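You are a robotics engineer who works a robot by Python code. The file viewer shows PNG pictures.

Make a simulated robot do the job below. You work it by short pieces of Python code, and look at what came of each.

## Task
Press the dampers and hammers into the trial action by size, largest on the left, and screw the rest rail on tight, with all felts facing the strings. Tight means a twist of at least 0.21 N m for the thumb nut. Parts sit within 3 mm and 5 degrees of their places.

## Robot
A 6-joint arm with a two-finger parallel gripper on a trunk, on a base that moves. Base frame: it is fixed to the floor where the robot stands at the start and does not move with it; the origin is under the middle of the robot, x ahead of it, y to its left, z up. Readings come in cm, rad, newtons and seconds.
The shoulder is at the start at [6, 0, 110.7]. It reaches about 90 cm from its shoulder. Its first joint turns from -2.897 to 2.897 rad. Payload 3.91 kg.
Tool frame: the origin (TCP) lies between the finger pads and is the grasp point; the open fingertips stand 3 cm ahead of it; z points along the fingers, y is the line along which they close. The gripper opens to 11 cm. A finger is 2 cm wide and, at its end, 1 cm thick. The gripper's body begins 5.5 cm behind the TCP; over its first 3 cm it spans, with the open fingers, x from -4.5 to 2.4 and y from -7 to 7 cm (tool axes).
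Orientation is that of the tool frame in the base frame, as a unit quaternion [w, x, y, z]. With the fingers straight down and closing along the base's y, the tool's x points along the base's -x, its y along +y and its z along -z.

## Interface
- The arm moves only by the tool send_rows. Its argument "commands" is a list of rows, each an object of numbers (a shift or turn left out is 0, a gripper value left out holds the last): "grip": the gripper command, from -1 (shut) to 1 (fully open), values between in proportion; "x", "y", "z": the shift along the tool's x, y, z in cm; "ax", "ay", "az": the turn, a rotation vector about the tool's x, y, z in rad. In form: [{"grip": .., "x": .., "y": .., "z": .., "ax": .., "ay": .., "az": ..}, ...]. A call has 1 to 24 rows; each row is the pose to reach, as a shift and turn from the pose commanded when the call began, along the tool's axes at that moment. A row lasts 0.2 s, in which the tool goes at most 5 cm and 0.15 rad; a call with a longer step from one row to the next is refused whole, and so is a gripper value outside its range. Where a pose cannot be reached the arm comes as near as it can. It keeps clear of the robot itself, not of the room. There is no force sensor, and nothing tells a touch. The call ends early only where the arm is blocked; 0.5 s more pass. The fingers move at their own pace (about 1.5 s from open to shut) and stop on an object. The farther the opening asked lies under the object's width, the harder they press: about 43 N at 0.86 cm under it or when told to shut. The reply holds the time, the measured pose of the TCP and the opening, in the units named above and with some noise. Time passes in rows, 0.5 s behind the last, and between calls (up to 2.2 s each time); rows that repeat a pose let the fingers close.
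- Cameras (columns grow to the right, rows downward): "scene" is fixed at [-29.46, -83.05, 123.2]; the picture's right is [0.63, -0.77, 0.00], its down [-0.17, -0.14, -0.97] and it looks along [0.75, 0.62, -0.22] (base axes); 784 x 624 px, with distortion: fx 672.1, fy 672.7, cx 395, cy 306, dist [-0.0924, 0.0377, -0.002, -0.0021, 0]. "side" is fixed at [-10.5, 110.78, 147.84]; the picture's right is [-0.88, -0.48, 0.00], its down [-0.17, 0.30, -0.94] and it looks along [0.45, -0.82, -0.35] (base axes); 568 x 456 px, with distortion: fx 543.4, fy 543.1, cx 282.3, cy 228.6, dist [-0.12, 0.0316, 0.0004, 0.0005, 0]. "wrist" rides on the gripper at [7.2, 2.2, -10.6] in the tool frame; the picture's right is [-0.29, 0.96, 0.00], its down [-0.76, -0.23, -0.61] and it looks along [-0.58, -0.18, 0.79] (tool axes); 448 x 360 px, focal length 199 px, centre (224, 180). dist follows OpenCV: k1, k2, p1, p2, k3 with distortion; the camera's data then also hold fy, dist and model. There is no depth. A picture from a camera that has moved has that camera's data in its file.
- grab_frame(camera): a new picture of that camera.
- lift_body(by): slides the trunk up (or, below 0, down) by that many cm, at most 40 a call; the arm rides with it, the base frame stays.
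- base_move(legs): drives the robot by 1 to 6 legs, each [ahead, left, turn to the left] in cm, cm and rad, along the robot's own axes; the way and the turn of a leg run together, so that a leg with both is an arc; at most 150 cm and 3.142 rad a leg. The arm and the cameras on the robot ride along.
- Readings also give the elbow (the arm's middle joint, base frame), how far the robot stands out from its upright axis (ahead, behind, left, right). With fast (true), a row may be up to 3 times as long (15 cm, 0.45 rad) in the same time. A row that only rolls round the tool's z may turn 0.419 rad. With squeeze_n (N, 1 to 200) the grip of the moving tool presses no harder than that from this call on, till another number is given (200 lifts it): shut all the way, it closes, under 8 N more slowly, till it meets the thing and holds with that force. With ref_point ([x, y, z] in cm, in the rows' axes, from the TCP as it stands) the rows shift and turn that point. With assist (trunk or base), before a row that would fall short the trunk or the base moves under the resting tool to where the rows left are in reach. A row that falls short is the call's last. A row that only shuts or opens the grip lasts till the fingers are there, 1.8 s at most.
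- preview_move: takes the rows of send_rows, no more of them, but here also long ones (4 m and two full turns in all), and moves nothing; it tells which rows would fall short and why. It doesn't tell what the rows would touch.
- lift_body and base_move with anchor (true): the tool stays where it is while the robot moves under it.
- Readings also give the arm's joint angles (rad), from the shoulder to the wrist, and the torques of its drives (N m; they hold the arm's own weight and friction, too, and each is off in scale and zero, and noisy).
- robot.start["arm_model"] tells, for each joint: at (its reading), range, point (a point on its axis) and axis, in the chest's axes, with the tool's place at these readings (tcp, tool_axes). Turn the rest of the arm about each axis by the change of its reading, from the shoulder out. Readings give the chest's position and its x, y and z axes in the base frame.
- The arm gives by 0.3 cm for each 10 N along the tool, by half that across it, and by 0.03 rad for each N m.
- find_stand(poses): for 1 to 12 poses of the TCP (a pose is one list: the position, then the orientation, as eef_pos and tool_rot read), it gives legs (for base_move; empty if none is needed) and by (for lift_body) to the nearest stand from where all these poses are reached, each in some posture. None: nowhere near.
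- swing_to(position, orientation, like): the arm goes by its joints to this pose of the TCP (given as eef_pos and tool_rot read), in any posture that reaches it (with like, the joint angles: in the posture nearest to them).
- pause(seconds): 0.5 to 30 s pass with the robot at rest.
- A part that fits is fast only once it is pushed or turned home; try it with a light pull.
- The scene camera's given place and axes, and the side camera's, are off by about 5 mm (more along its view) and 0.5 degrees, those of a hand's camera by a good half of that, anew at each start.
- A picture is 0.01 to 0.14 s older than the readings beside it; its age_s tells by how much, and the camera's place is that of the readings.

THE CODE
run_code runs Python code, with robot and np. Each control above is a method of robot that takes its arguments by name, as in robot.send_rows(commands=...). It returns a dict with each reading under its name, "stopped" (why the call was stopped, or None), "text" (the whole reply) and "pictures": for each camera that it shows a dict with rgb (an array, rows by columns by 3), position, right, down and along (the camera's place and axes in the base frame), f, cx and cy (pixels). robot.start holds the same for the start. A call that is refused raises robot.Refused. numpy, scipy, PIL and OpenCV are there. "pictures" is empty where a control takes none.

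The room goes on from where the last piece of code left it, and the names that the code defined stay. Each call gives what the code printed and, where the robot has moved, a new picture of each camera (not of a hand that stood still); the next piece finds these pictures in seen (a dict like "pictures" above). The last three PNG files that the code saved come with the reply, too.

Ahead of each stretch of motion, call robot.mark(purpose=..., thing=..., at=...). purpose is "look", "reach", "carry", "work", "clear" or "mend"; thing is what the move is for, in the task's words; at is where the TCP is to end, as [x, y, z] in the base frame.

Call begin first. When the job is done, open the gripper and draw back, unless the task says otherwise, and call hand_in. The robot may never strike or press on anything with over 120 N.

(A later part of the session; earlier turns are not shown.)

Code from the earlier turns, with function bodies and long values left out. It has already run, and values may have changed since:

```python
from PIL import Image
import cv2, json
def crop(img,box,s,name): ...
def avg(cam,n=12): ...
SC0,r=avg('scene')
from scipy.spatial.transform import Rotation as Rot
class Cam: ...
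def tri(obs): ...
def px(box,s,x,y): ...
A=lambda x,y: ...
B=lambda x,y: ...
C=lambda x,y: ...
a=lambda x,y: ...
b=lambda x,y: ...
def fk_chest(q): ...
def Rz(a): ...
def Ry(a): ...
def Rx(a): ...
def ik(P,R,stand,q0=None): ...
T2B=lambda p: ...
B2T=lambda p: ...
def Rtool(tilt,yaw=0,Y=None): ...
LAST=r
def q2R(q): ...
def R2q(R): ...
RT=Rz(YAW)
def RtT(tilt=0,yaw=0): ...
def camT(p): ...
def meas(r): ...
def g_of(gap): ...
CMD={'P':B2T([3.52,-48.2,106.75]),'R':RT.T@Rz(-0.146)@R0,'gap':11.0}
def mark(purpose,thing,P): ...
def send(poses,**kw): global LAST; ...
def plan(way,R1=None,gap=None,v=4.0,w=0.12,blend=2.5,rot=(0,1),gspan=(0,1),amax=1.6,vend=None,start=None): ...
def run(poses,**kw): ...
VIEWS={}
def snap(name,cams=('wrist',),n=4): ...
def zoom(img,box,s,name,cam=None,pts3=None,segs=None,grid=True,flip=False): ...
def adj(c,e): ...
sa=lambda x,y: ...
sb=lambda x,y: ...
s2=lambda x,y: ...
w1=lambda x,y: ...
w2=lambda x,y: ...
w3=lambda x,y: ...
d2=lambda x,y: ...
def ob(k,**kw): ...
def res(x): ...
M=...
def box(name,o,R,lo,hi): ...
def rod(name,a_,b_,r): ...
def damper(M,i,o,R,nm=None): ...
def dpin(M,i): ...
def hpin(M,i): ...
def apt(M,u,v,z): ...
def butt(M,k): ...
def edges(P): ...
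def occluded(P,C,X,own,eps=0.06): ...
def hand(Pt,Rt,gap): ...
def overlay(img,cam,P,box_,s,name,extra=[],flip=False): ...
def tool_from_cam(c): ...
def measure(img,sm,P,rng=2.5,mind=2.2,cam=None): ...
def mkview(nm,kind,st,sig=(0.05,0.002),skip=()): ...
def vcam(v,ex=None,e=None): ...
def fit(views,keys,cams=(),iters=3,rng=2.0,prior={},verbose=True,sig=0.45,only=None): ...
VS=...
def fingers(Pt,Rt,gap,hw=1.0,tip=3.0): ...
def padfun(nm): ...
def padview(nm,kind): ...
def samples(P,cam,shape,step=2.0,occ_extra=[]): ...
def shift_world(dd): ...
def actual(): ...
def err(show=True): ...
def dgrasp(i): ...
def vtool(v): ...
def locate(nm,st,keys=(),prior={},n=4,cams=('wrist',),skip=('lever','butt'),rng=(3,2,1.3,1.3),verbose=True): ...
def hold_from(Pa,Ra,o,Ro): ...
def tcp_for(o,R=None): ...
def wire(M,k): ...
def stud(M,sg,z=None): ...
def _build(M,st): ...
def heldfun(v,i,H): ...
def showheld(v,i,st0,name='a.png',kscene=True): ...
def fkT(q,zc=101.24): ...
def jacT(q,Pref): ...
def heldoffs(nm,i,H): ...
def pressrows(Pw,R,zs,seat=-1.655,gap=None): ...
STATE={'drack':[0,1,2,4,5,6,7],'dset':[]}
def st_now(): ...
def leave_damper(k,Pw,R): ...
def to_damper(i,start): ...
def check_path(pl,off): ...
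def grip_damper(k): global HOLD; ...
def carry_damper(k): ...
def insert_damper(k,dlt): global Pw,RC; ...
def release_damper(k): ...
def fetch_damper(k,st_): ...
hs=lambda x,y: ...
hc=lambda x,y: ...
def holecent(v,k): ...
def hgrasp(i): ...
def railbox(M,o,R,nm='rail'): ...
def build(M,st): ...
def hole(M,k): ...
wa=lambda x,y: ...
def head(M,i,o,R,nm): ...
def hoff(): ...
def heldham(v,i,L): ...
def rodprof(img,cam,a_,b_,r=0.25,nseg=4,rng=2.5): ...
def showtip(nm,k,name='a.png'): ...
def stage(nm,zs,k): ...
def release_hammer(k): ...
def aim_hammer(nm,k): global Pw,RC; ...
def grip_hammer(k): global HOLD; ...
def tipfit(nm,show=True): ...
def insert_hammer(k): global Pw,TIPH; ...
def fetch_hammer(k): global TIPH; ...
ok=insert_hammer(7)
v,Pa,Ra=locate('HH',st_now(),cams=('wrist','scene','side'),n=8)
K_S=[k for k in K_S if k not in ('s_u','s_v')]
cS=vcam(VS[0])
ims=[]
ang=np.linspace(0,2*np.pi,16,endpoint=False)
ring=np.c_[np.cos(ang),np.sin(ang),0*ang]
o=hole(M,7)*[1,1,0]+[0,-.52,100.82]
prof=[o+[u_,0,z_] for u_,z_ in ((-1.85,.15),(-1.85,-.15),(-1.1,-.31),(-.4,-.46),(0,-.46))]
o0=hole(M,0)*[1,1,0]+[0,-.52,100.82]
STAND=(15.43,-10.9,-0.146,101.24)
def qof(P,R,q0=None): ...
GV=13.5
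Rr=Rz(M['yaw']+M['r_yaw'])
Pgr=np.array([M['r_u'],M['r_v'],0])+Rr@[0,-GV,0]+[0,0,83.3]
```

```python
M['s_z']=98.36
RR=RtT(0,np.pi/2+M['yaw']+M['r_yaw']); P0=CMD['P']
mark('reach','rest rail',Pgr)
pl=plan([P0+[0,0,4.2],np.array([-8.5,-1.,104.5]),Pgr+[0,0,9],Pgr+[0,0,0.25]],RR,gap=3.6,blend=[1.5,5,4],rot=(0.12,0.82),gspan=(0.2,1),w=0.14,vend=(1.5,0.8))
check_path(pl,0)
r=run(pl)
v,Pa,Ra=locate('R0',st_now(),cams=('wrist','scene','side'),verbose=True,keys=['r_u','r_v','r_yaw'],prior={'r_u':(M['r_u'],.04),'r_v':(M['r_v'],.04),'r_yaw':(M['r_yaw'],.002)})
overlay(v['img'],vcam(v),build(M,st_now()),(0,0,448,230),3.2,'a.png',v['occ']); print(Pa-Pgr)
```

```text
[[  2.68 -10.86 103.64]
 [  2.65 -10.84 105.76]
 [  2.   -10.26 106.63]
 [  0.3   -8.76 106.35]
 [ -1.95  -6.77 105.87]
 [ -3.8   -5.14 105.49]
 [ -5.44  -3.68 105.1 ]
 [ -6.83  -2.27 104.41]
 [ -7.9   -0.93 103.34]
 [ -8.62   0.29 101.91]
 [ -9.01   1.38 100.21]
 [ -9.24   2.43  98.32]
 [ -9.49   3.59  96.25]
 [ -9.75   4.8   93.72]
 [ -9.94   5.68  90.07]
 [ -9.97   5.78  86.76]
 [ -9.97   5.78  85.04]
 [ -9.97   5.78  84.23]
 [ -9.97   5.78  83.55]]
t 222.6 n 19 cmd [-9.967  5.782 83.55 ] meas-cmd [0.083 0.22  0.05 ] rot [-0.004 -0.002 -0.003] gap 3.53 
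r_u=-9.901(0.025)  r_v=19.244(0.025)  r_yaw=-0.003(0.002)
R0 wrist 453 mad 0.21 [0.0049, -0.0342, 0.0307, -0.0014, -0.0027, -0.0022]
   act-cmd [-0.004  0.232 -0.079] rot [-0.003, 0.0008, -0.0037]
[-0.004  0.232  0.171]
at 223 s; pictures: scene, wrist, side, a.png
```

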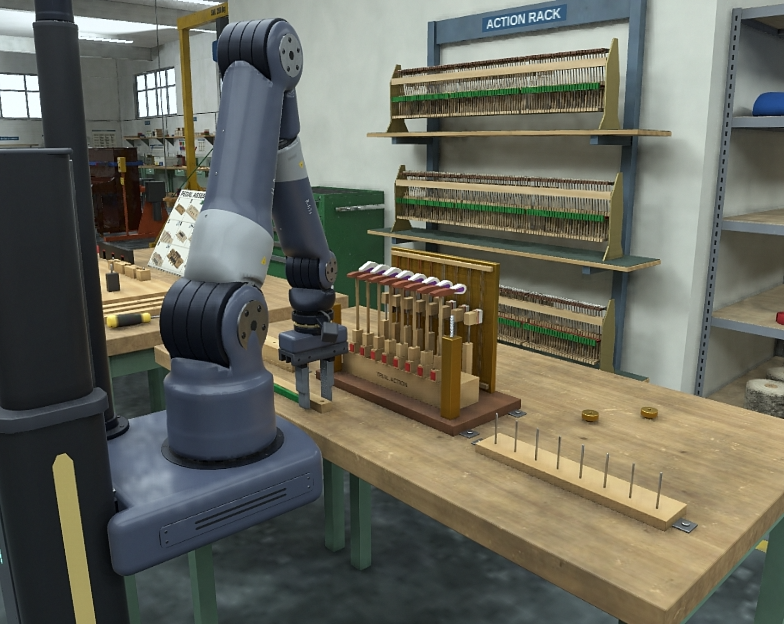

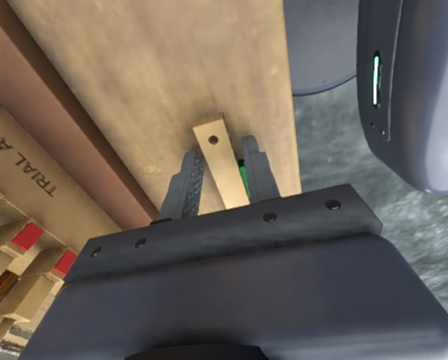

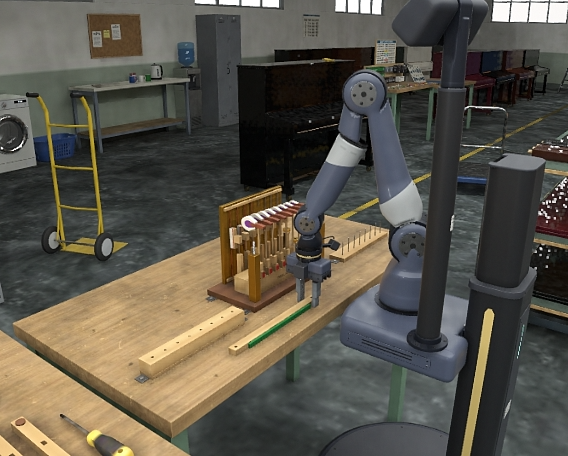

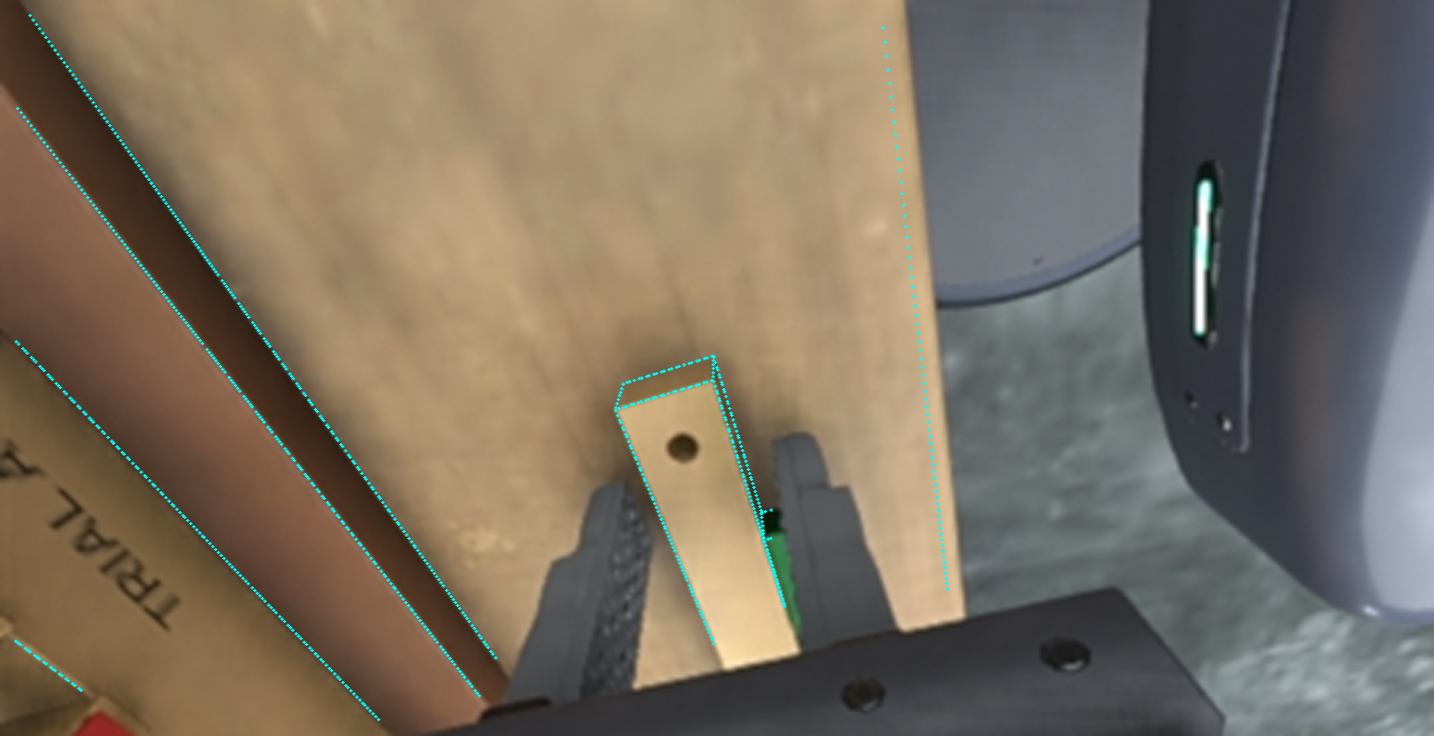

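```python
P1=CMD['P']+[0,-0.33,-0.14]; R1=Rot.from_rotvec([0.002,0,0.002]).as_matrix()@CMD['R']
r=send([(P1,R1,None),(P1,R1,0.0)])
v,Pa,Ra=locate('R1',st_now(),cams=('wrist','scene','side'),verbose=True,keys=['r_u','r_v','r_yaw'],prior={'r_u':(M['r_u'],.08),'r_v':(M['r_v'],.04),'r_yaw':(M['r_yaw'],.006)})
overlay(v['img'],vcam(v),build(M,st_now()),(130,80,330,220),6,'a.png',v['occ'])
HOLD=hold_from(Pa,Ra,np.array([M['r_u'],M['r_v'],M['zt']]),Rz(M['yaw']+M['r_yaw'])); print(HOLD,Pa)
overlay(VIEWS['R1']['side'],vcam(VS[1]),build(M,st_now()),(220,270,340,365),9,'b.png');
```

```text
t 223.5 n 2 cmd [-9.967  5.452 83.41 ] meas-cmd [0.039 0.089 0.07 ] rot [0.002 0.005 0.005] gap 2.1 
r_u=-9.912(0.051)  r_v=19.235(0.026)  r_yaw=-0.002(0.004)
R1 wrist 409 mad 0.246 [0.0494, -0.0138, -0.0543, 0.0, -0.0009, -0.0002]
   act-cmd [ 0.066  0.174 -0.092] rot [0.0017, 0.0063, 0.0039]
(array([-13.597,  -0.035,   3.353]), array([[ 0.005, -1.   , -0.004],
       [-1.   , -0.005,  0.006],
       [-0.006,  0.004, -1.   ]])) [-9.9    5.626 83.318]
at 224 s; pictures: scene, wrist, side, a.png, b.png
```

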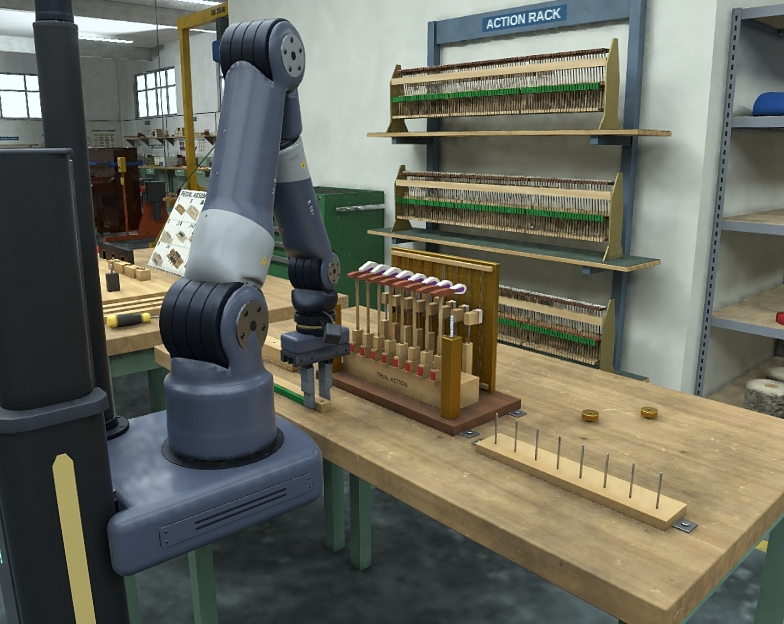

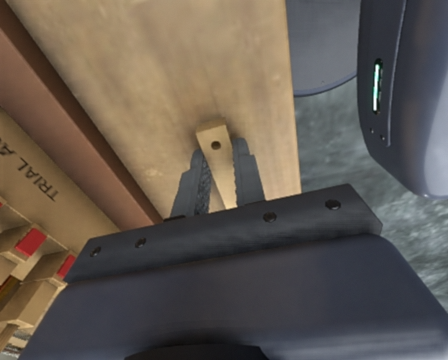

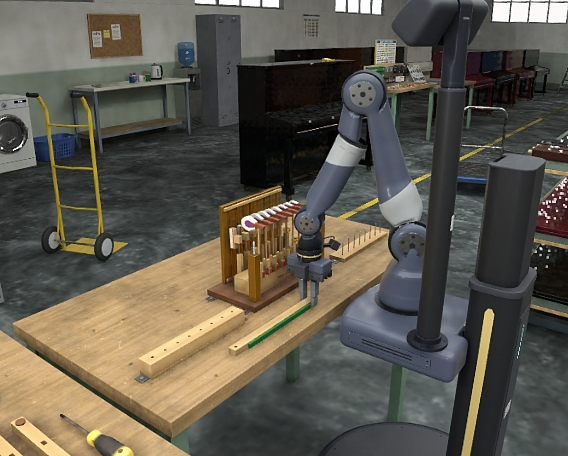

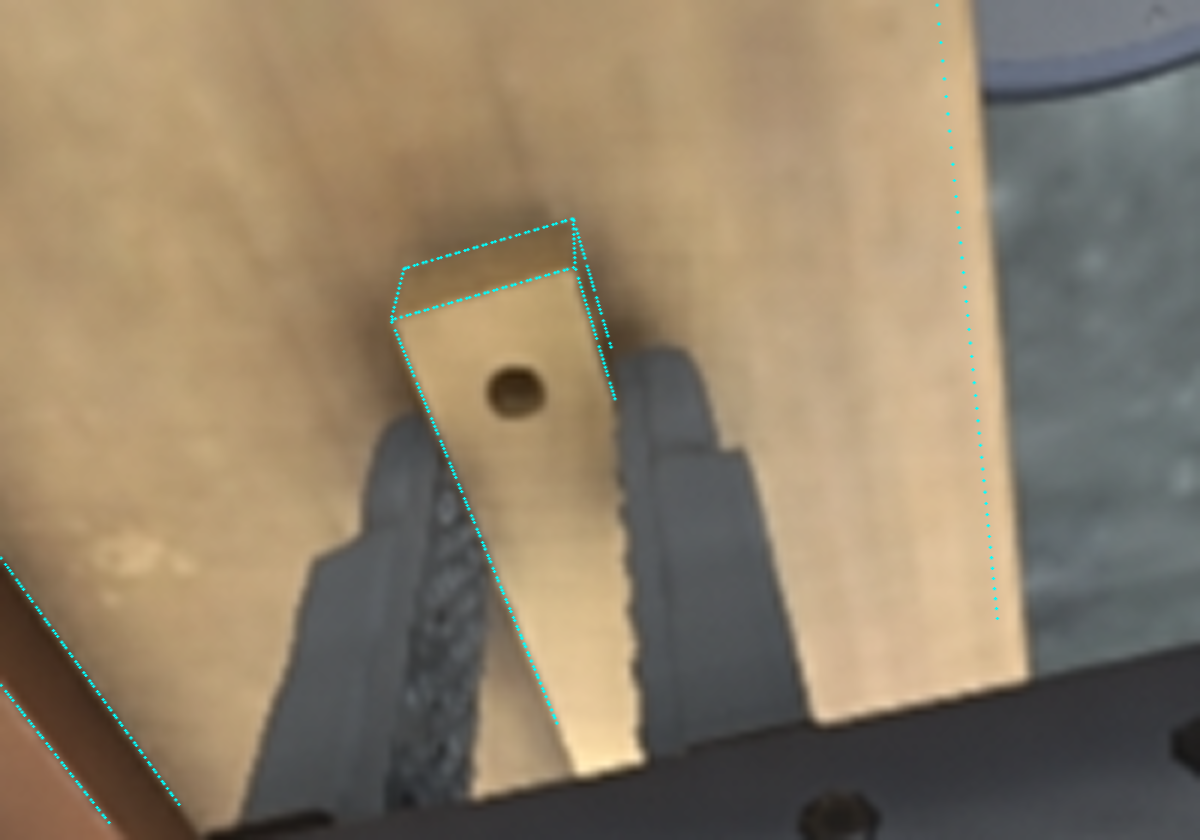

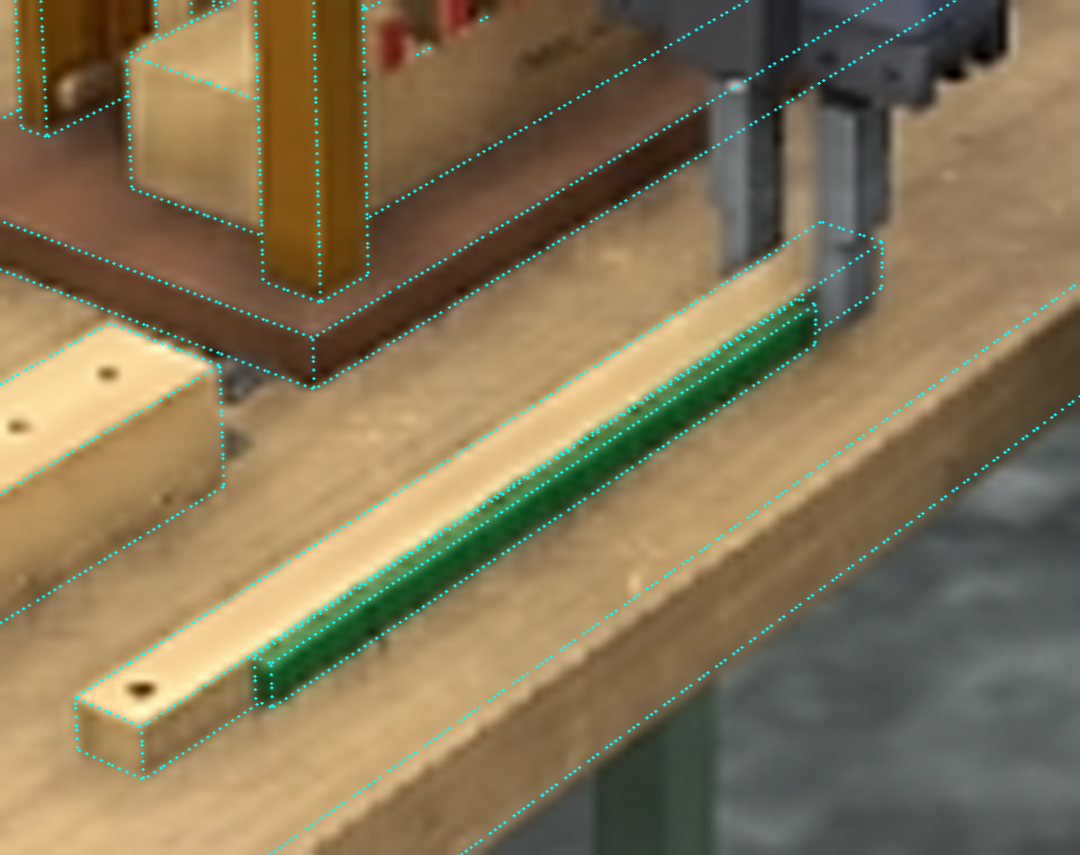

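```python
Hid=np.array([[0,-1.,0],[-1,0,0],[0,0,-1]]); wv=Rot.from_matrix(HOLD[1]@Hid.T).as_rotvec(); print(wv)
H1=Rot.from_rotvec([0,wv[1],0]).as_matrix()@Hid; near=HOLD[0]+HOLD[1]@[0,-15.11,0]; near[1]=0.
HOLD=(near-H1@[0,-15.11,0],H1); print(HOLD[0])
RAILR=Rz(np.pi+M['yaw']); RE=RAILR@HOLD[1].T
def rail_tcp(u,z,R=None): return apt(M,u,0,z)-(RE if R is None else R)@HOLD[0]
Pe=rail_tcp(-4.5,98.75); P0=CMD['P'].copy(); Ra0=CMD['R'].copy(); print(Pe)
N=33; t=np.arange(1,N+1)/N; ss=lambda x:(lambda y:y*y*(3-2*y))(np.clip(x,0,1))
def trap(x,a=0.15):
    x=np.clip(x,0,1); k=1/(1-a); return np.where(x<a,k*x*x/(2*a),np.where(x>1-a,1-k*(1-x)**2/(2*a),k*(x-a/2)))
fy=trap((t-0.11)/(0.90-0.11),0.14); zt_=110.2
z=P0[2]+(zt_-P0[2])*trap(t/0.33,0.35)+(Pe[2]-zt_)*ss((t-0.79)/0.21)
xy=P0[:2]+ss((t-0.2)/0.6)[:,None]*(np.array([-7.,Pe[1]])-P0[:2]); xy[:,0]+=(Pe[0]+7)*ss((t-0.84)/0.16)
Rres=Rot.from_matrix(RE@(Rz(-np.pi)@Ra0).T).as_rotvec()
pl=[(np.r_[xy[j],z[j]],Rot.from_rotvec(Rres*fy[j]).as_matrix()@Rz(-np.pi*fy[j])@Ra0,None) for j in range(N)]
# clearance of the rail from the action along the way
obst=[([-0.4,-16.5,80],[1.8,-14.2,98.4]),([-0.4,13.7,80],[1.8,16,98.4]),([1.0,-11.4,90],[8.7,10.8,102.8]),([12.4,-13.3,80],[14.5,12.7,104.4])]
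def clear(P,R):
    o=P+R@HOLD[0]; Rr_=R@HOLD[1]; X=np.array([o+Rr_@[a_,b_,0] for a_ in(-1.65,1.1) for b_ in np.linspace(-16.4,16.4,40)])
    return min(np.linalg.norm(np.maximum(0,np.maximum(np.array(lo)-X,X-np.array(hi))),axis=1).min() for lo,hi in obst)
pp=(P0,Ra0)
for P,R,_ in pl:
    print(P.round(1),round(np.degrees(np.arctan2(-R[1,0],-R[0,0]))),'step',round(np.linalg.norm(P-pp[0]),1),round(Rot.from_matrix(R@pp[1].T).magnitude(),3),'clear',round(clear(P,R),1)); pp=(P,R)
```

```text
[0.006 0.004 0.005]
[-13.597   0.      3.353]
[ -3.777  13.327 102.053]
[-10.    5.5  83.9] 90 step 0.5 0.0 clear 8.4
[-10.    5.5  85.4] 90 step 1.5 0.0 clear 8.4
[-10.    5.5  87.9] 90 step 2.5 0.0 clear 8.4
[-10.    5.5  91.3] 90 step 3.5 0.003 clear 8.4
[-10.    5.5  95.1] 88 step 3.8 0.033 clear 8.1
[-10.    5.5  98.9] 84 step 3.8 0.072 clear 7.3
[-10.    5.5 102.7] 77 step 3.8 0.11 clear 6.0
[ -9.9   5.6 106.1] 69 step 3.4 0.139 clear 6.0
[ -9.8   5.8 108.4] 61 step 2.4 0.14 clear 6.4
[ -9.7   6.1 109.8] 53 step 1.4 0.14 clear 6.0
[ -9.6   6.4 110.2] 45 step 0.6 0.14 clear 5.3
[ -9.4   6.9 110.2] 37 step 0.5 0.14 clear 4.6
[ -9.2   7.4 110.2] 29 step 0.5 0.14 clear 4.2
[ -9.    7.9 110.2] 21 step 0.6 0.14 clear 3.3
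[ -8.8   8.5 110.2] 13 step 0.6 0.14 clear 2.5
[ -8.6   9.1 110.2] 5 step 0.6 0.14 clear 2.5
[ -8.4   9.7 110.2] -3 step 0.6 0.14 clear 2.5
[ -8.1  10.3 110.2] -11 step 0.6 0.14 clear 2.5
[ -7.9  10.8 110.2] -19 step 0.6 0.14 clear 2.5
[ -7.7  11.4 110.2] -27 step 0.6 0.14 clear 2.5
[ -7.5  11.9 110.2] -35 step 0.5 0.14 clear 2.5
[ -7.4  12.3 110.2] -43 step 0.5 0.14 clear 2.5
[ -7.2  12.7 110.2] -51 step 0.4 0.14 clear 2.5
[ -7.1  13.  110.2] -59 step 0.3 0.14 clear 3.6
[ -7.   13.2 110.2] -67 step 0.2 0.14 clear 4.1
[ -7.   13.3 110.2] -75 step 0.1 0.14 clear 4.1
[ -7.   13.3 109.8] -82 step 0.4 0.123 clear 4.7
[ -7.   13.3 108.7] -87 step 1.1 0.084 clear 5.6
[ -6.5  13.3 107.1] -90 step 1.7 0.046 clear 5.8
[ -5.7  13.3 105.3] -90 step 1.9 0.009 clear 5.1
[ -4.8  13.3 103.7] -90 step 1.8 0.0 clear 3.4
[ -4.1  13.3 102.5] -90 step 1.4 0.0 clear 2.2
[ -3.8  13.3 102.1] -90 step 0.6 0.0 clear 1.8
at 224 s; pictures: none, as the robot has not moved
```

```python
mark('carry','rest rail',rail_tcp(0,M['p_z']))
STATE['rail']=False
def st_now(): return {k:(list(v_) if isinstance(v_,list) else v_) for k,v_ in STATE.items()}
r=send(pl[:10])
d=snap('R2',('wrist','scene','side')); Pa,Ra=tool_from_cam(d['wrist_cam'])
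Pm=railbox(M,Pa+Ra@HOLD[0],Ra@HOLD[1])
overlay(d['side'],vcam(VS[1]),Pm,(130,150,340,270),6,'a.png'); overlay(d['scene'],vcam(VS[0]),Pm,(250,170,450,290),6,'b.png');
```

```text
t 226.0 n 10 cmd [ -9.734   6.068 109.807] meas-cmd [-0.093 -0.109  0.153] rot [-0.    -0.001  0.002] gap 2.1
at 226 s; pictures: scene, wrist, side, a.png, b.png
```

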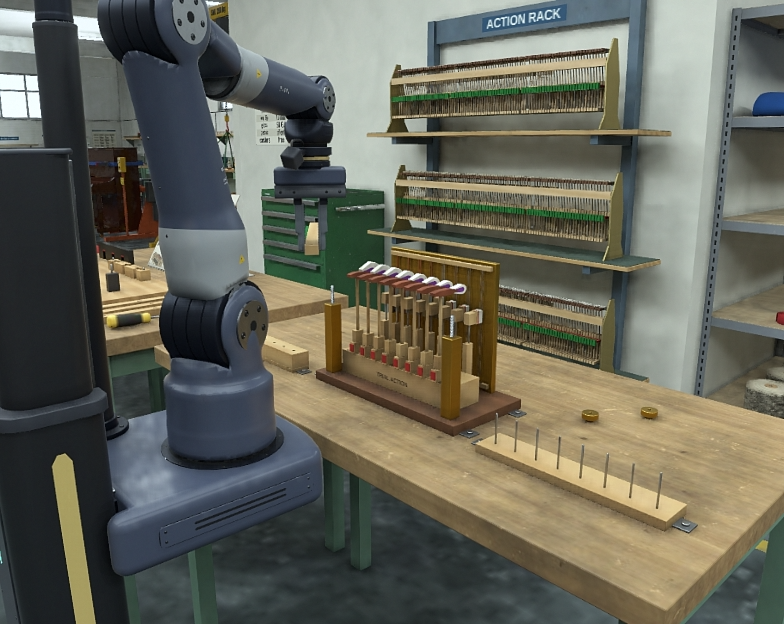

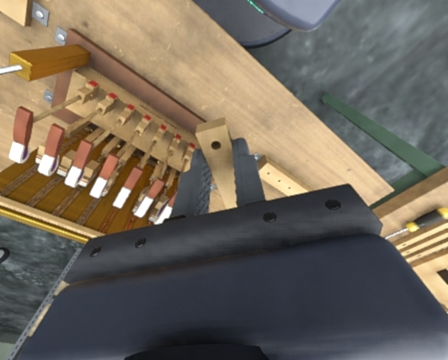

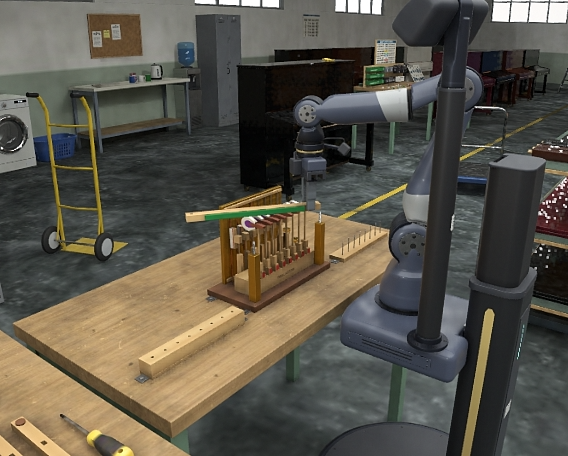

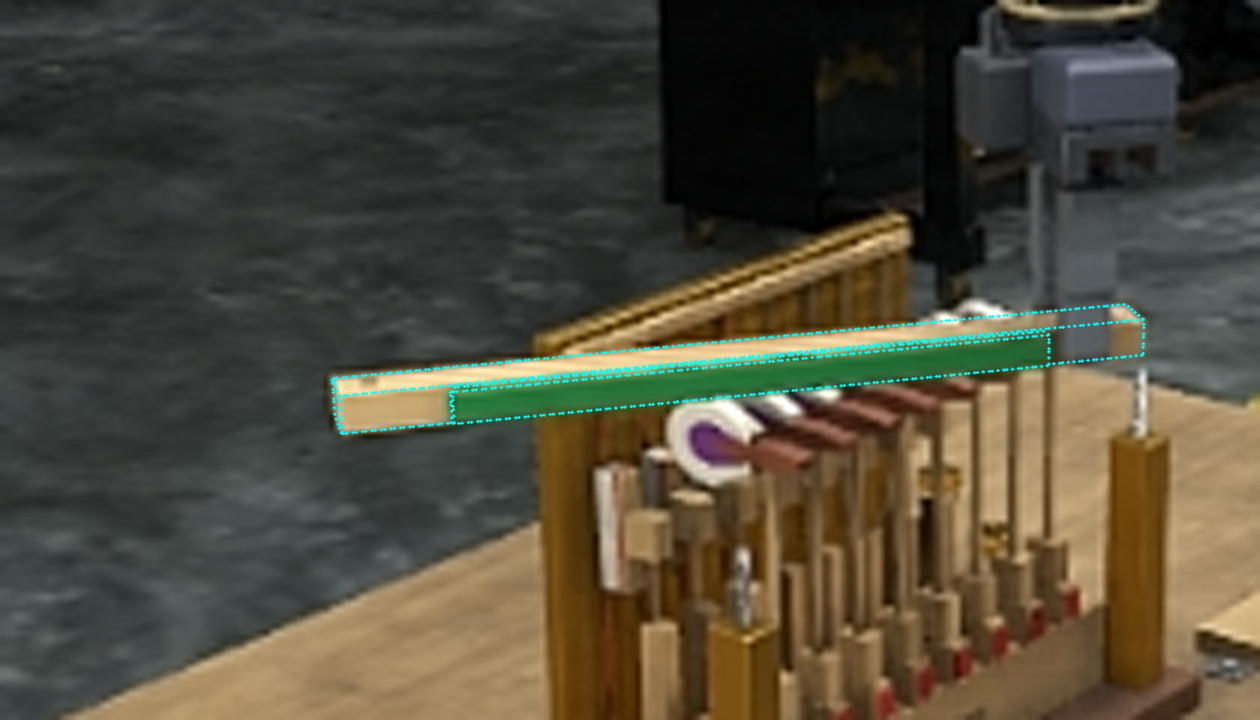

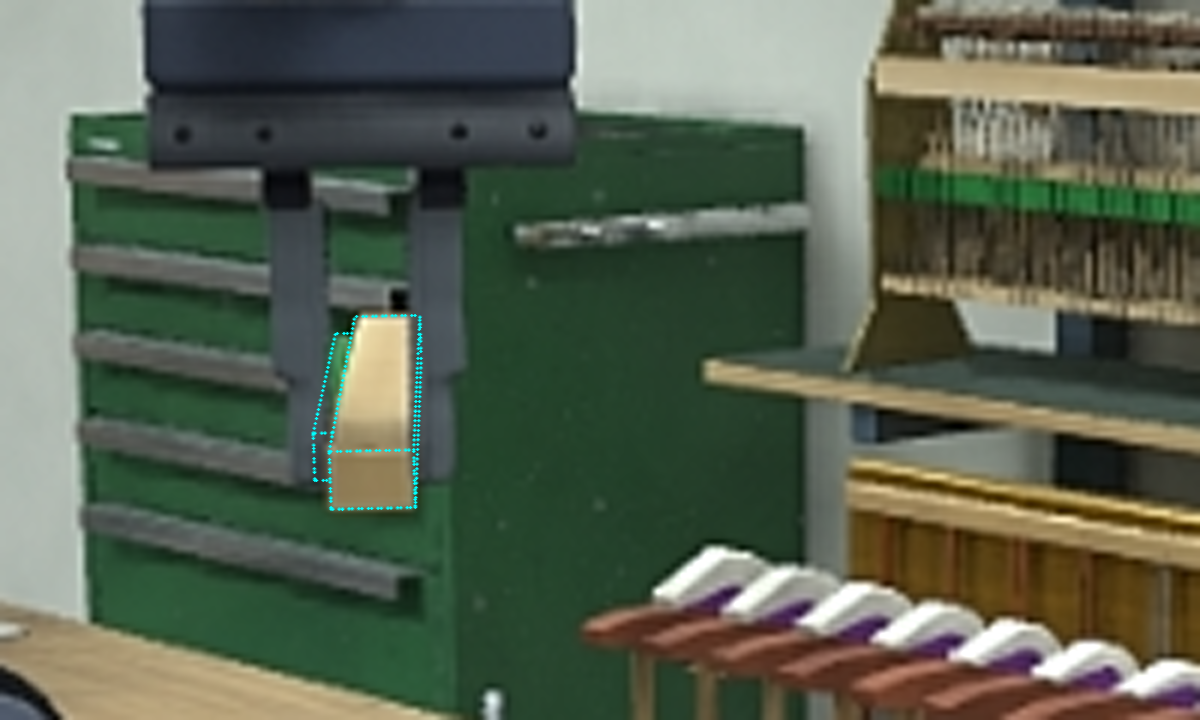

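```python
import inspect
mark('carry','rest rail',pl[-1][0])
r=send(pl[10:])
d=snap('R3',('wrist','scene','side'),6)
print(LAST['joint angles'])
```

```text
t 231.3 n 23 cmd [ -3.777  13.327 102.053] meas-cmd [0.021 0.312 0.147] rot [-0.002 -0.    -0.002] gap 2.1 
[-0.56, 0.201, 0.0, 1.74, -0.005, 1.203, 2.138]
at 231 s; pictures: scene, wrist, side
```

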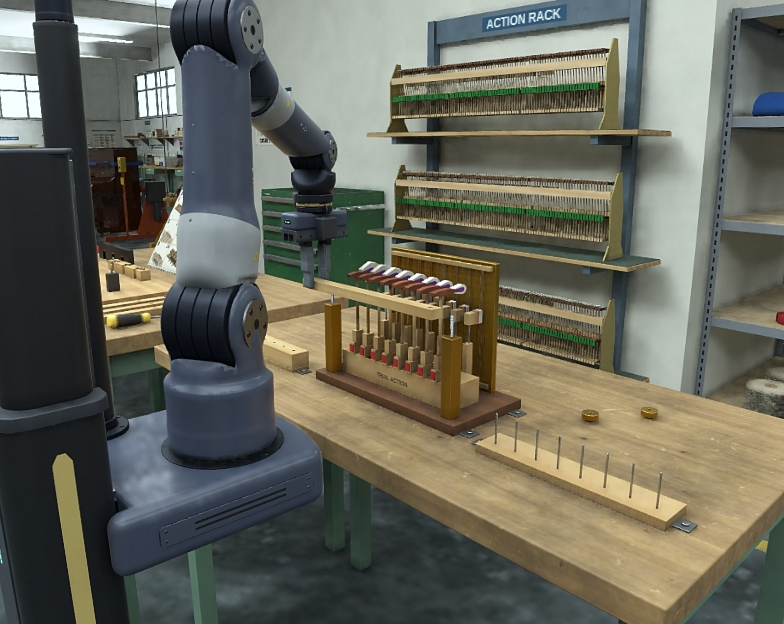

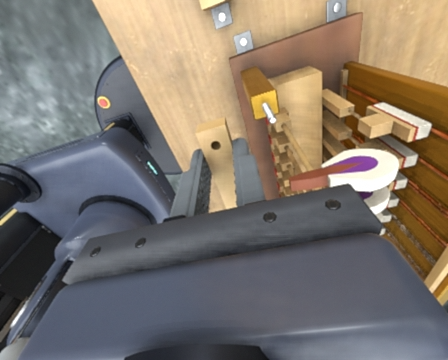

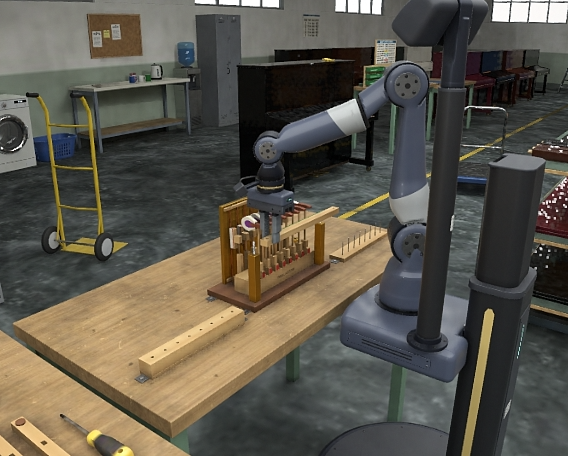

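```python
print(HOLD); print(STATE); print({k:round(float(v),3) for k,v in M.items() if np.isscalar(v)})
```

```text
(array([-13.597,   0.   ,   3.353]), array([[ 0.   , -1.   , -0.004],
       [-1.   ,  0.   ,  0.   ],
       [ 0.   ,  0.004, -1.   ]]))
{'drack': [], 'dset': [0, 1, 2, 3, 4, 5, 6, 7], 'hrack': [], 'hset': [0, 1, 2, 3, 4, 5, 6, 7], 'rail': False}
{'zt': 80.015, 'yaw': -0.001, 'dr_u': -1.14, 'dr_v': -38.788, 'dr_sp': 3.605, 'dr_z': 81.325, 'dr_f': -2.024, 'dr_b': 3.57, 'dr_hl': 14.793, 'dr_yaw': -0.0, 'bu0': -0.655, 'bu1': 1.112, 'bw': 0.593, 'bz0': 84.546, 'bh': 1.98, 'kw': 0.555, 'ku1': 1.3, 'ku2': 1.5, 'ku3': 2.662, 'a_u': 0.707, 'a_v': -0.287, 'ab_f': -2.279, 'ab_b': 14.655, 'ab_hw': 17.98, 'ab_z': 81.672, 'p_v': 15.115, 'p_h': 1.085, 'p_z': 94.807, 's_z': 98.36, 'm_f': 1.226, 'm_b': 8.167, 'm_hw': 13.993, 'm_z': 86.119, 'sp': 3.001, 'w_u': 9.162, 'w_z': 96.0, 'l_z': 91.124, 'l_hu': 0.731, 'l_hv': 0.509, 'b_u': 2.171, 'b_z': 90.414, 'b_hu': 0.877, 'b_hv': 0.577, 'pl_f': 12.635, 'pl_b': 13.725, 'pl_hw': 12.913, 'pl_z': 104.389, 'bar_f': 11.732, 'bar_z0': 103.261, 'bar_z1': 103.955, 'bar_hw': 12.314, 'hr_u': -0.949, 'hr_v': 38.231, 'hr_sp': 3.601, 'hr_z': 83.778, 'hr_f': -2.129, 'hr_b': 1.897, 'hr_hl': 14.803, 'hr_yaw': 0.0, 't_f': -15.6, 't_b': 44.0, 't_l': 59.4, 't_r': -61.0, 'dh0': 4.741, 'dy0': -0.014, 'du0': 0.0, 'dv0': 0.0, 'dh1': 3.208, 'dy1': -0.005, 'du1': 0.0, 'dv1': 0.0, 'dh2': 2.162, 'dy2': -0.001, 'du2': 0.0, 'dv2': 0.0, 'dh3': 5.785, 'dy3': -0.014, 'du3': 0.0, 'dv3': 0.0, 'dh4': 4.228, 'dy4': 0.0, 'du4': 0.0, 'dv4': 0.0, 'dh5': 2.694, 'dy5': 0.001, 'du5': 0.0, 'dv5': 0.0, 'dh6': 5.247, 'dy6': -0.001, 'du6': 0.0, 'dv6': 0.0, 'dh7': 3.709, 'dy7': 0.005, 'du7': 0.0, 'dv7': 0.0, 'fw': 0.982, 'ft': 3.006, 'fg': 0.093, 'l_u': 8.916, 's_v': 15.11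, 's_u': 0.0, 'wu0': 0.0, 'wv0': 0.0, 'wu1': 0.0, 'wv1': 0.0, 'wu2': 0.0, 'wv2': 0.0, 'wu3': 0.0, 'wv3': 0.0, 'wu4': 0.0, 'wv4': 0.0, 'wu5': 0.0, 'wv5': 0.0, 'wu6': 0.0, 'wv6': 0.0, 'wu7': 0.0, 'wv7': 0.0, 'sz0': 94.352, 'su0': -0.013, 'sv0': -0.019, 'sy0': 0.017, 'sz1': 94.36, 'su1': 0.0, 'sv1': 0.0, 'sy1': 0.0, 'sz2': 94.36, 'su2': 0.0, 'sv2': 0.0, 'sy2': 0.0, 'sz3': 94.36, 'su3': 0.0, 'sv3': 0.0, 'sy3': 0.0, 'sz4': 94.36, 'su4': 0.0, 'sv4': 0.0, 'sy4': 0.0, 'sz5': 94.36, 'su5': 0.0, 'sv5': 0.0, 'sy5': 0.0, 'sz6': 94.36, 'su6': 0.0, 'sv6': 0.0, 'sy6': 0.0, 'sz7': 94.36, 'su7': 0.0, 'sv7': 0.0, 'sy7': 0.0, 'hx': 0.0, 'hy': 0.0, 'hz': 0.0, 'hp': 0.0, 'hz0': 93.27, 'hw': 0.564, 'hh': 0.47, 'r_u': -9.912, 'r_v': 19.235, 'r_yaw': -0.002, 'r_hw': 1.104, 'r_hl': 16.39, 'r_z': 81.544, 'rf_u': 0.552, 'rf_hl': 12.111, 'rf_z0': 80.15, 'rf_z1': 81.45, 'ht': -1.85, 'fr0': 1.88, 'ty0': 0.0, 'tv0': 0.0, 'tu0': 0.0, 'fr1': 1.2, 'ty1': 0.0, 'tv1': 0.0, 'tu1': 0.0, 'fr2': 2.31, 'ty2': 0.0, 'tv2': 0.0, 'tu2': 0.0, 'fr3': 1.66, 'ty3': 0.0, 'tv3': 0.0, 'tu3': 0.0, 'fr4': 2.53, 'ty4': 0.0, 'tv4': 0.0, 'tu4': 0.0, 'fr5': 1.0, 'ty5': 0.0, 'tv5': 0.0, 'tu5': 0.0, 'fr6': 2.1, 'ty6': 0.0, 'tv6': 0.0, 'tu6': 0.0, 'fr7': 1.44, 'ty7': 0.0, 'tv7': 0.0, 'tu7': 0.0, 'qu0': 0.0, 'qv0': 0.0, 'qz0': 100.82, 'qy0': 0.0, 'qu1': 0.0, 'qv1': 0.0, 'qz1': 100.82, 'qy1': 0.0, 'qu2': 0.0, 'qv2': 0.0, 'qz2': 100.82, 'qy2': 0.0, 'qu3': 0.0, 'qv3': 0.0, 'qz3': 100.82, 'qy3': 0.0, 'qu4': 0.0, 'qv4': 0.0, 'qz4': 100.82, 'qy4': 0.0, 'qu5': 0.0, 'qv5': 0.0, 'qz5': 100.82, 'qy5': 0.0, 'qu6': 0.0, 'qv6': 0.0, 'qz6': 100.82, 'qy6': 0.0, 'qu7': 0.0, 'qv7': 0.0, 'qz7': 100.82, 'qy7': 0.0}
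at 231 s; pictures: none, as the robot has not moved
```

```python
def grail(M):
    R=Rot.from_rotvec([M['g_a'],M['g_b'],M['g_c']]).as_matrix()@Rz(M['yaw'])
    return np.array([M['g_u'],M['g_v'],M['g_z']]),R
def heldrail(M): return railbox(M,*grail(M),nm='G')
def set_g(Pa,Ra,H=None):
    H=HOLD if H is None else H
    o=Pa+Ra@H[0]; R=Ra@H[1]; w=Rot.from_matrix(R@Rz(M['yaw']).T).as_rotvec()
    M.update(g_u=o[0],g_v=o[1],g_z=o[2],g_a=w[0],g_b=w[1],g_c=w[2])
GK=['g_u','g_v','g_z','g_a','g_b','g_c']
st=st_now()
v=mkview('R3','wrist',st,sig=(0.1,0.003),skip=('lever','butt'))
fit([v],[],iters=4,rng=[3,2,1.3,1.3])
Pa,Ra=vtool(v); print(Pa-CMD['P'],Rot.from_matrix(Ra@CMD['R'].T).as_rotvec())
set_g(Pa,Ra); print({k:round(M[k],4) for k in GK})
st2={**st,'extra':[heldrail]}
P=build(M,st2); print([p[1] for p in P if p[1].startswith('G')])
overlay(VIEWS['R3']['wrist'],vcam(v),P,(170,60,330,220),6,'a.png',v['occ'])
overlay(VIEWS['R3']['scene'],vcam(VS[0]),P,(290,240,490,360),5,'b.png',v['occ'])
overlay(VIEWS['R3']['side'],vcam(VS[1]),P,(230,185,350,275),8,'c.png',v['occ'])
```

```text
R3 wrist 556 mad 0.277 [0.0572, 0.0909, 0.1193, -0.0029, 0.0029, -0.0026]
[ 0.017  0.203 -0.089] [-0.001 -0.001 -0.007]
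{'g_u': np.float64(-3.8669), 'g_v': np.float64(-0.0821), 'g_z': np.float64(98.6779), 'g_a': np.float64(-0.0013), 'g_b': np.float64(0.0019), 'g_c': np.float64(3.1347)}
['G', 'Gfelt']
at 231 s; pictures: a.png, b.png, c.png
```

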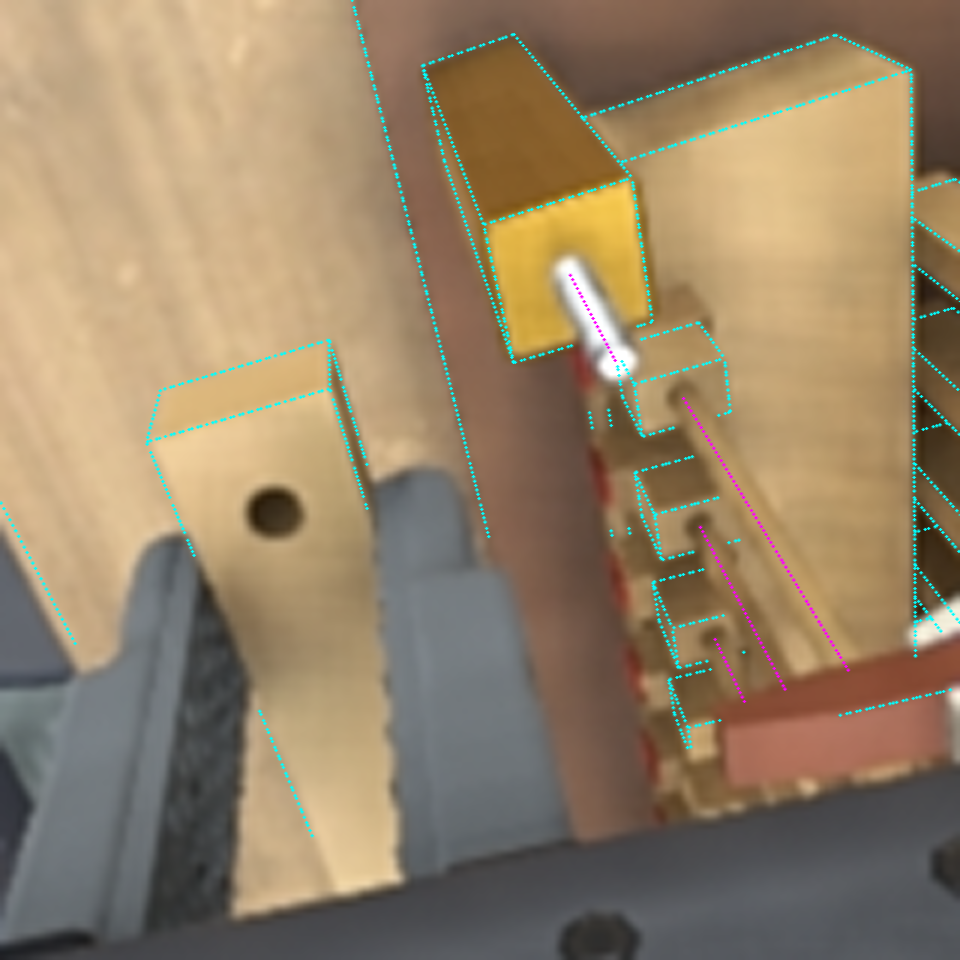

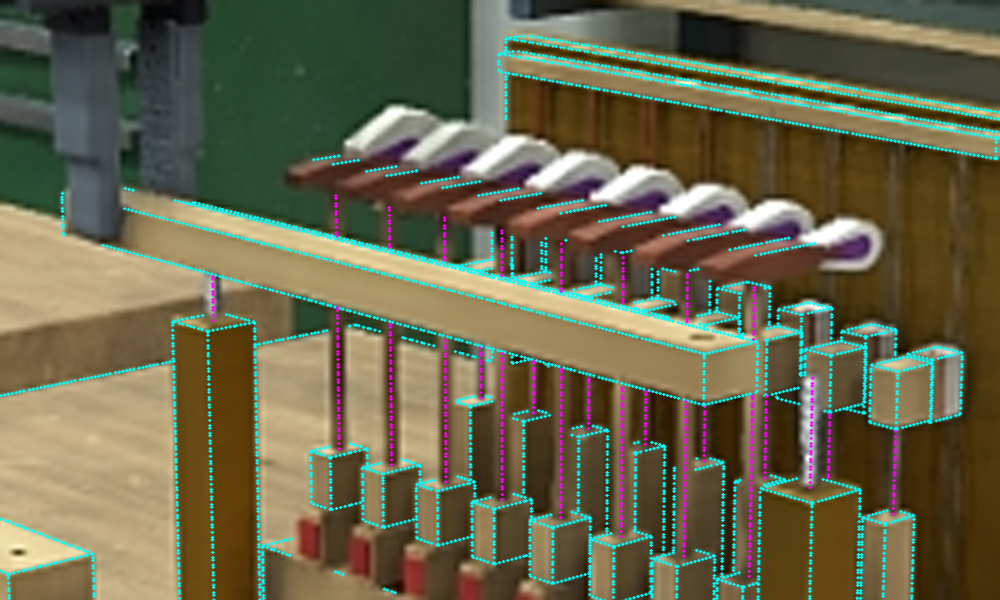

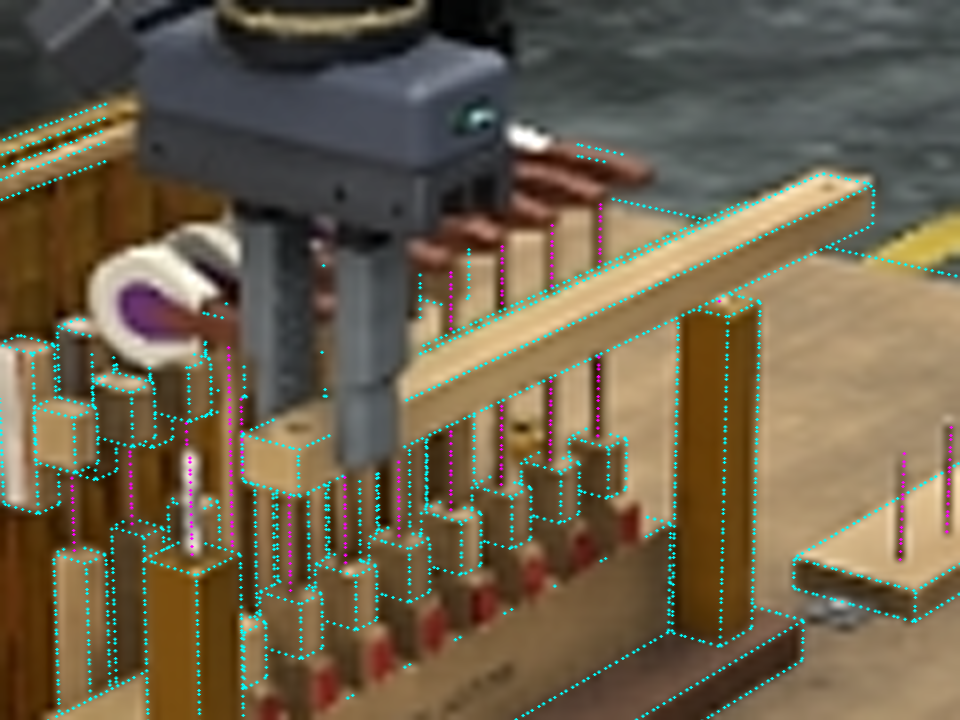

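```python
def grail(M):
    R=Rot.from_rotvec([M['g_a'],M['g_b'],M['g_c']]).as_matrix()@Rz(M['yaw']+np.pi)
    return np.array([M['g_u'],M['g_v'],M['g_z']]),R
def set_g(Pa,Ra,H=None):
    H=HOLD if H is None else H
    o=Pa+Ra@H[0]; R=Ra@H[1]; w=Rot.from_matrix(R@Rz(M['yaw']+np.pi).T).as_rotvec()
    M.update(g_u=o[0],g_v=o[1],g_z=o[2],g_a=w[0],g_b=w[1],g_c=w[2])
def ends():
    o,R=grail(M); out=[]
    for sg in (1,-1):
        h=o+R@[0,-sg*M['s_v'],0]; out.append(h-stud(M,sg))
    return np.array(out)
def railfit(nm,n=8,new=True,H=None,fixcams=True):
    if new: snap(nm,('wrist','scene','side'),n)
    st=st_now(); sk=('lever','butt')
    v=mkview(nm,'wrist',st,sig=(0.1,0.003),skip=sk)
    st2={**st,'extra':[heldrail]}
    set_g(CMD['P'],CMD['R'],H)
    v['st']=st2; v['skip']=sk+('G',)
    fit([v],[],iters=4,rng=[3,2,1.3,1.3],verbose=False)
    Pa,Ra=vtool(v); set_g(Pa,Ra,H); g0={k:M[k] for k in GK}
    print('tool act-cmd',Pa-CMD['P'],Rot.from_matrix(Ra@CMD['R'].T).as_rotvec().round(4).tolist()); print('from wrist only: holes-studtop',ends().round(3).tolist())
    v['skip']=sk
    vs=[v,mkview(nm,'scene',st2,skip=sk),mkview(nm,'side',st2,skip=sk)]
    pr={k:(g0[k],0.15 if k in GK[:3] else 0.01) for k in GK}
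    fit(vs,GK,iters=3,rng=[1.8,1.3,1.3],prior=pr)
    print('all: holes-studtop',ends().round(3).tolist())
    VIEWS[nm]['vs']=vs
    return vs
vs=railfit('R3',new=False)
vs=railfit('R3b')
Pa,Ra=vtool(vs[0]); o,R=grail(M); print(hold_from(Pa,Ra,o,R))
# hole centre in the wrist picture
img=VIEWS['R3b']['wrist']; cam=vcam(vs[0])
h=o+R@[0,-M['s_v'],M['r_z']-M['zt']]
circ=[h+R@[0.35*np.cos(t),0.35*np.sin(t),0] for t in np.linspace(0,2*np.pi,16,endpoint=False)]
zoom(img,(196,125,236,165),20,'a.png',cam,circ+[h])
h2=o+R@[0,M['s_v'],M['r_z']-M['zt']]
circ=[h2+R@[0.35*np.cos(t),0.35*np.sin(t),0] for t in np.linspace(0,2*np.pi,8,endpoint=False)]
zoom(VIEWS['R3b']['scene'],(415,295,470,345),16,'b.png',vcam(vs[1]),circ+[stud(M,-1)])
s=stud(M,1); circ=[s+[0.3*np.cos(t),0.3*np.sin(t),0] for t in np.linspace(0,2*np.pi,12,endpoint=False)]
s=stud(M,1,M['p_z']); circ+=[s+[0.3*np.cos(t),0.3*np.sin(t),0] for t in np.linspace(0,2*np.pi,12,endpoint=False)]
zoom(img,(248,88,288,128),20,'c.png',cam,circ)
```

```text
tool act-cmd [ 0.017  0.203 -0.089] [-0.0012, -0.0008, -0.0069]
from wrist only: holes-studtop [[-4.47, 0.205, 0.3], [-4.678, 0.206, 0.336]]
g_u=-3.817(0.039)  g_v=-0.091(0.027)  g_z=98.714(0.018)  g_a=-0.004(0.001)  g_b=-0.001(0.008)  g_c=-0.004(0.003)
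R3 wrist 608 mad 0.257 [0.0556, 0.0979, 0.1133, -0.0029, 0.003, -0.0024]
R3 scene 1514 mad 0.14 
R3 side 744 mad 0.118 
all: holes-studtop [[-4.457, 0.196, 0.294], [-4.591, 0.197, 0.414]]
tool act-cmd [ 0.019  0.204 -0.089] [-0.0012, -0.0007, -0.0069]
from wrist only: holes-studtop [[-4.469, 0.205, 0.299], [-4.678, 0.206, 0.336]]
g_u=-3.817(0.039)  g_v=-0.091(0.027)  g_z=98.714(0.018)  g_a=-0.004(0.001)  g_b=-0.001(0.008)  g_c=-0.004(0.003)
R3b wrist 610 mad 0.257 [0.0559, 0.0971, 0.1124, -0.0028, 0.003, -0.0023]
R3b scene 1512 mad 0.141 
R3b side 744 mad 0.117 
all: holes-studtop [[-4.458, 0.196, 0.294], [-4.591, 0.196, 0.414]]
(array([-13.606,   0.051,   3.326]), array([[-0.002, -1.   , -0.001],
       [-1.   ,  0.002, -0.   ],
       [ 0.   ,  0.001, -1.   ]]))
at 231 s; pictures: a.png, b.png, c.png
```

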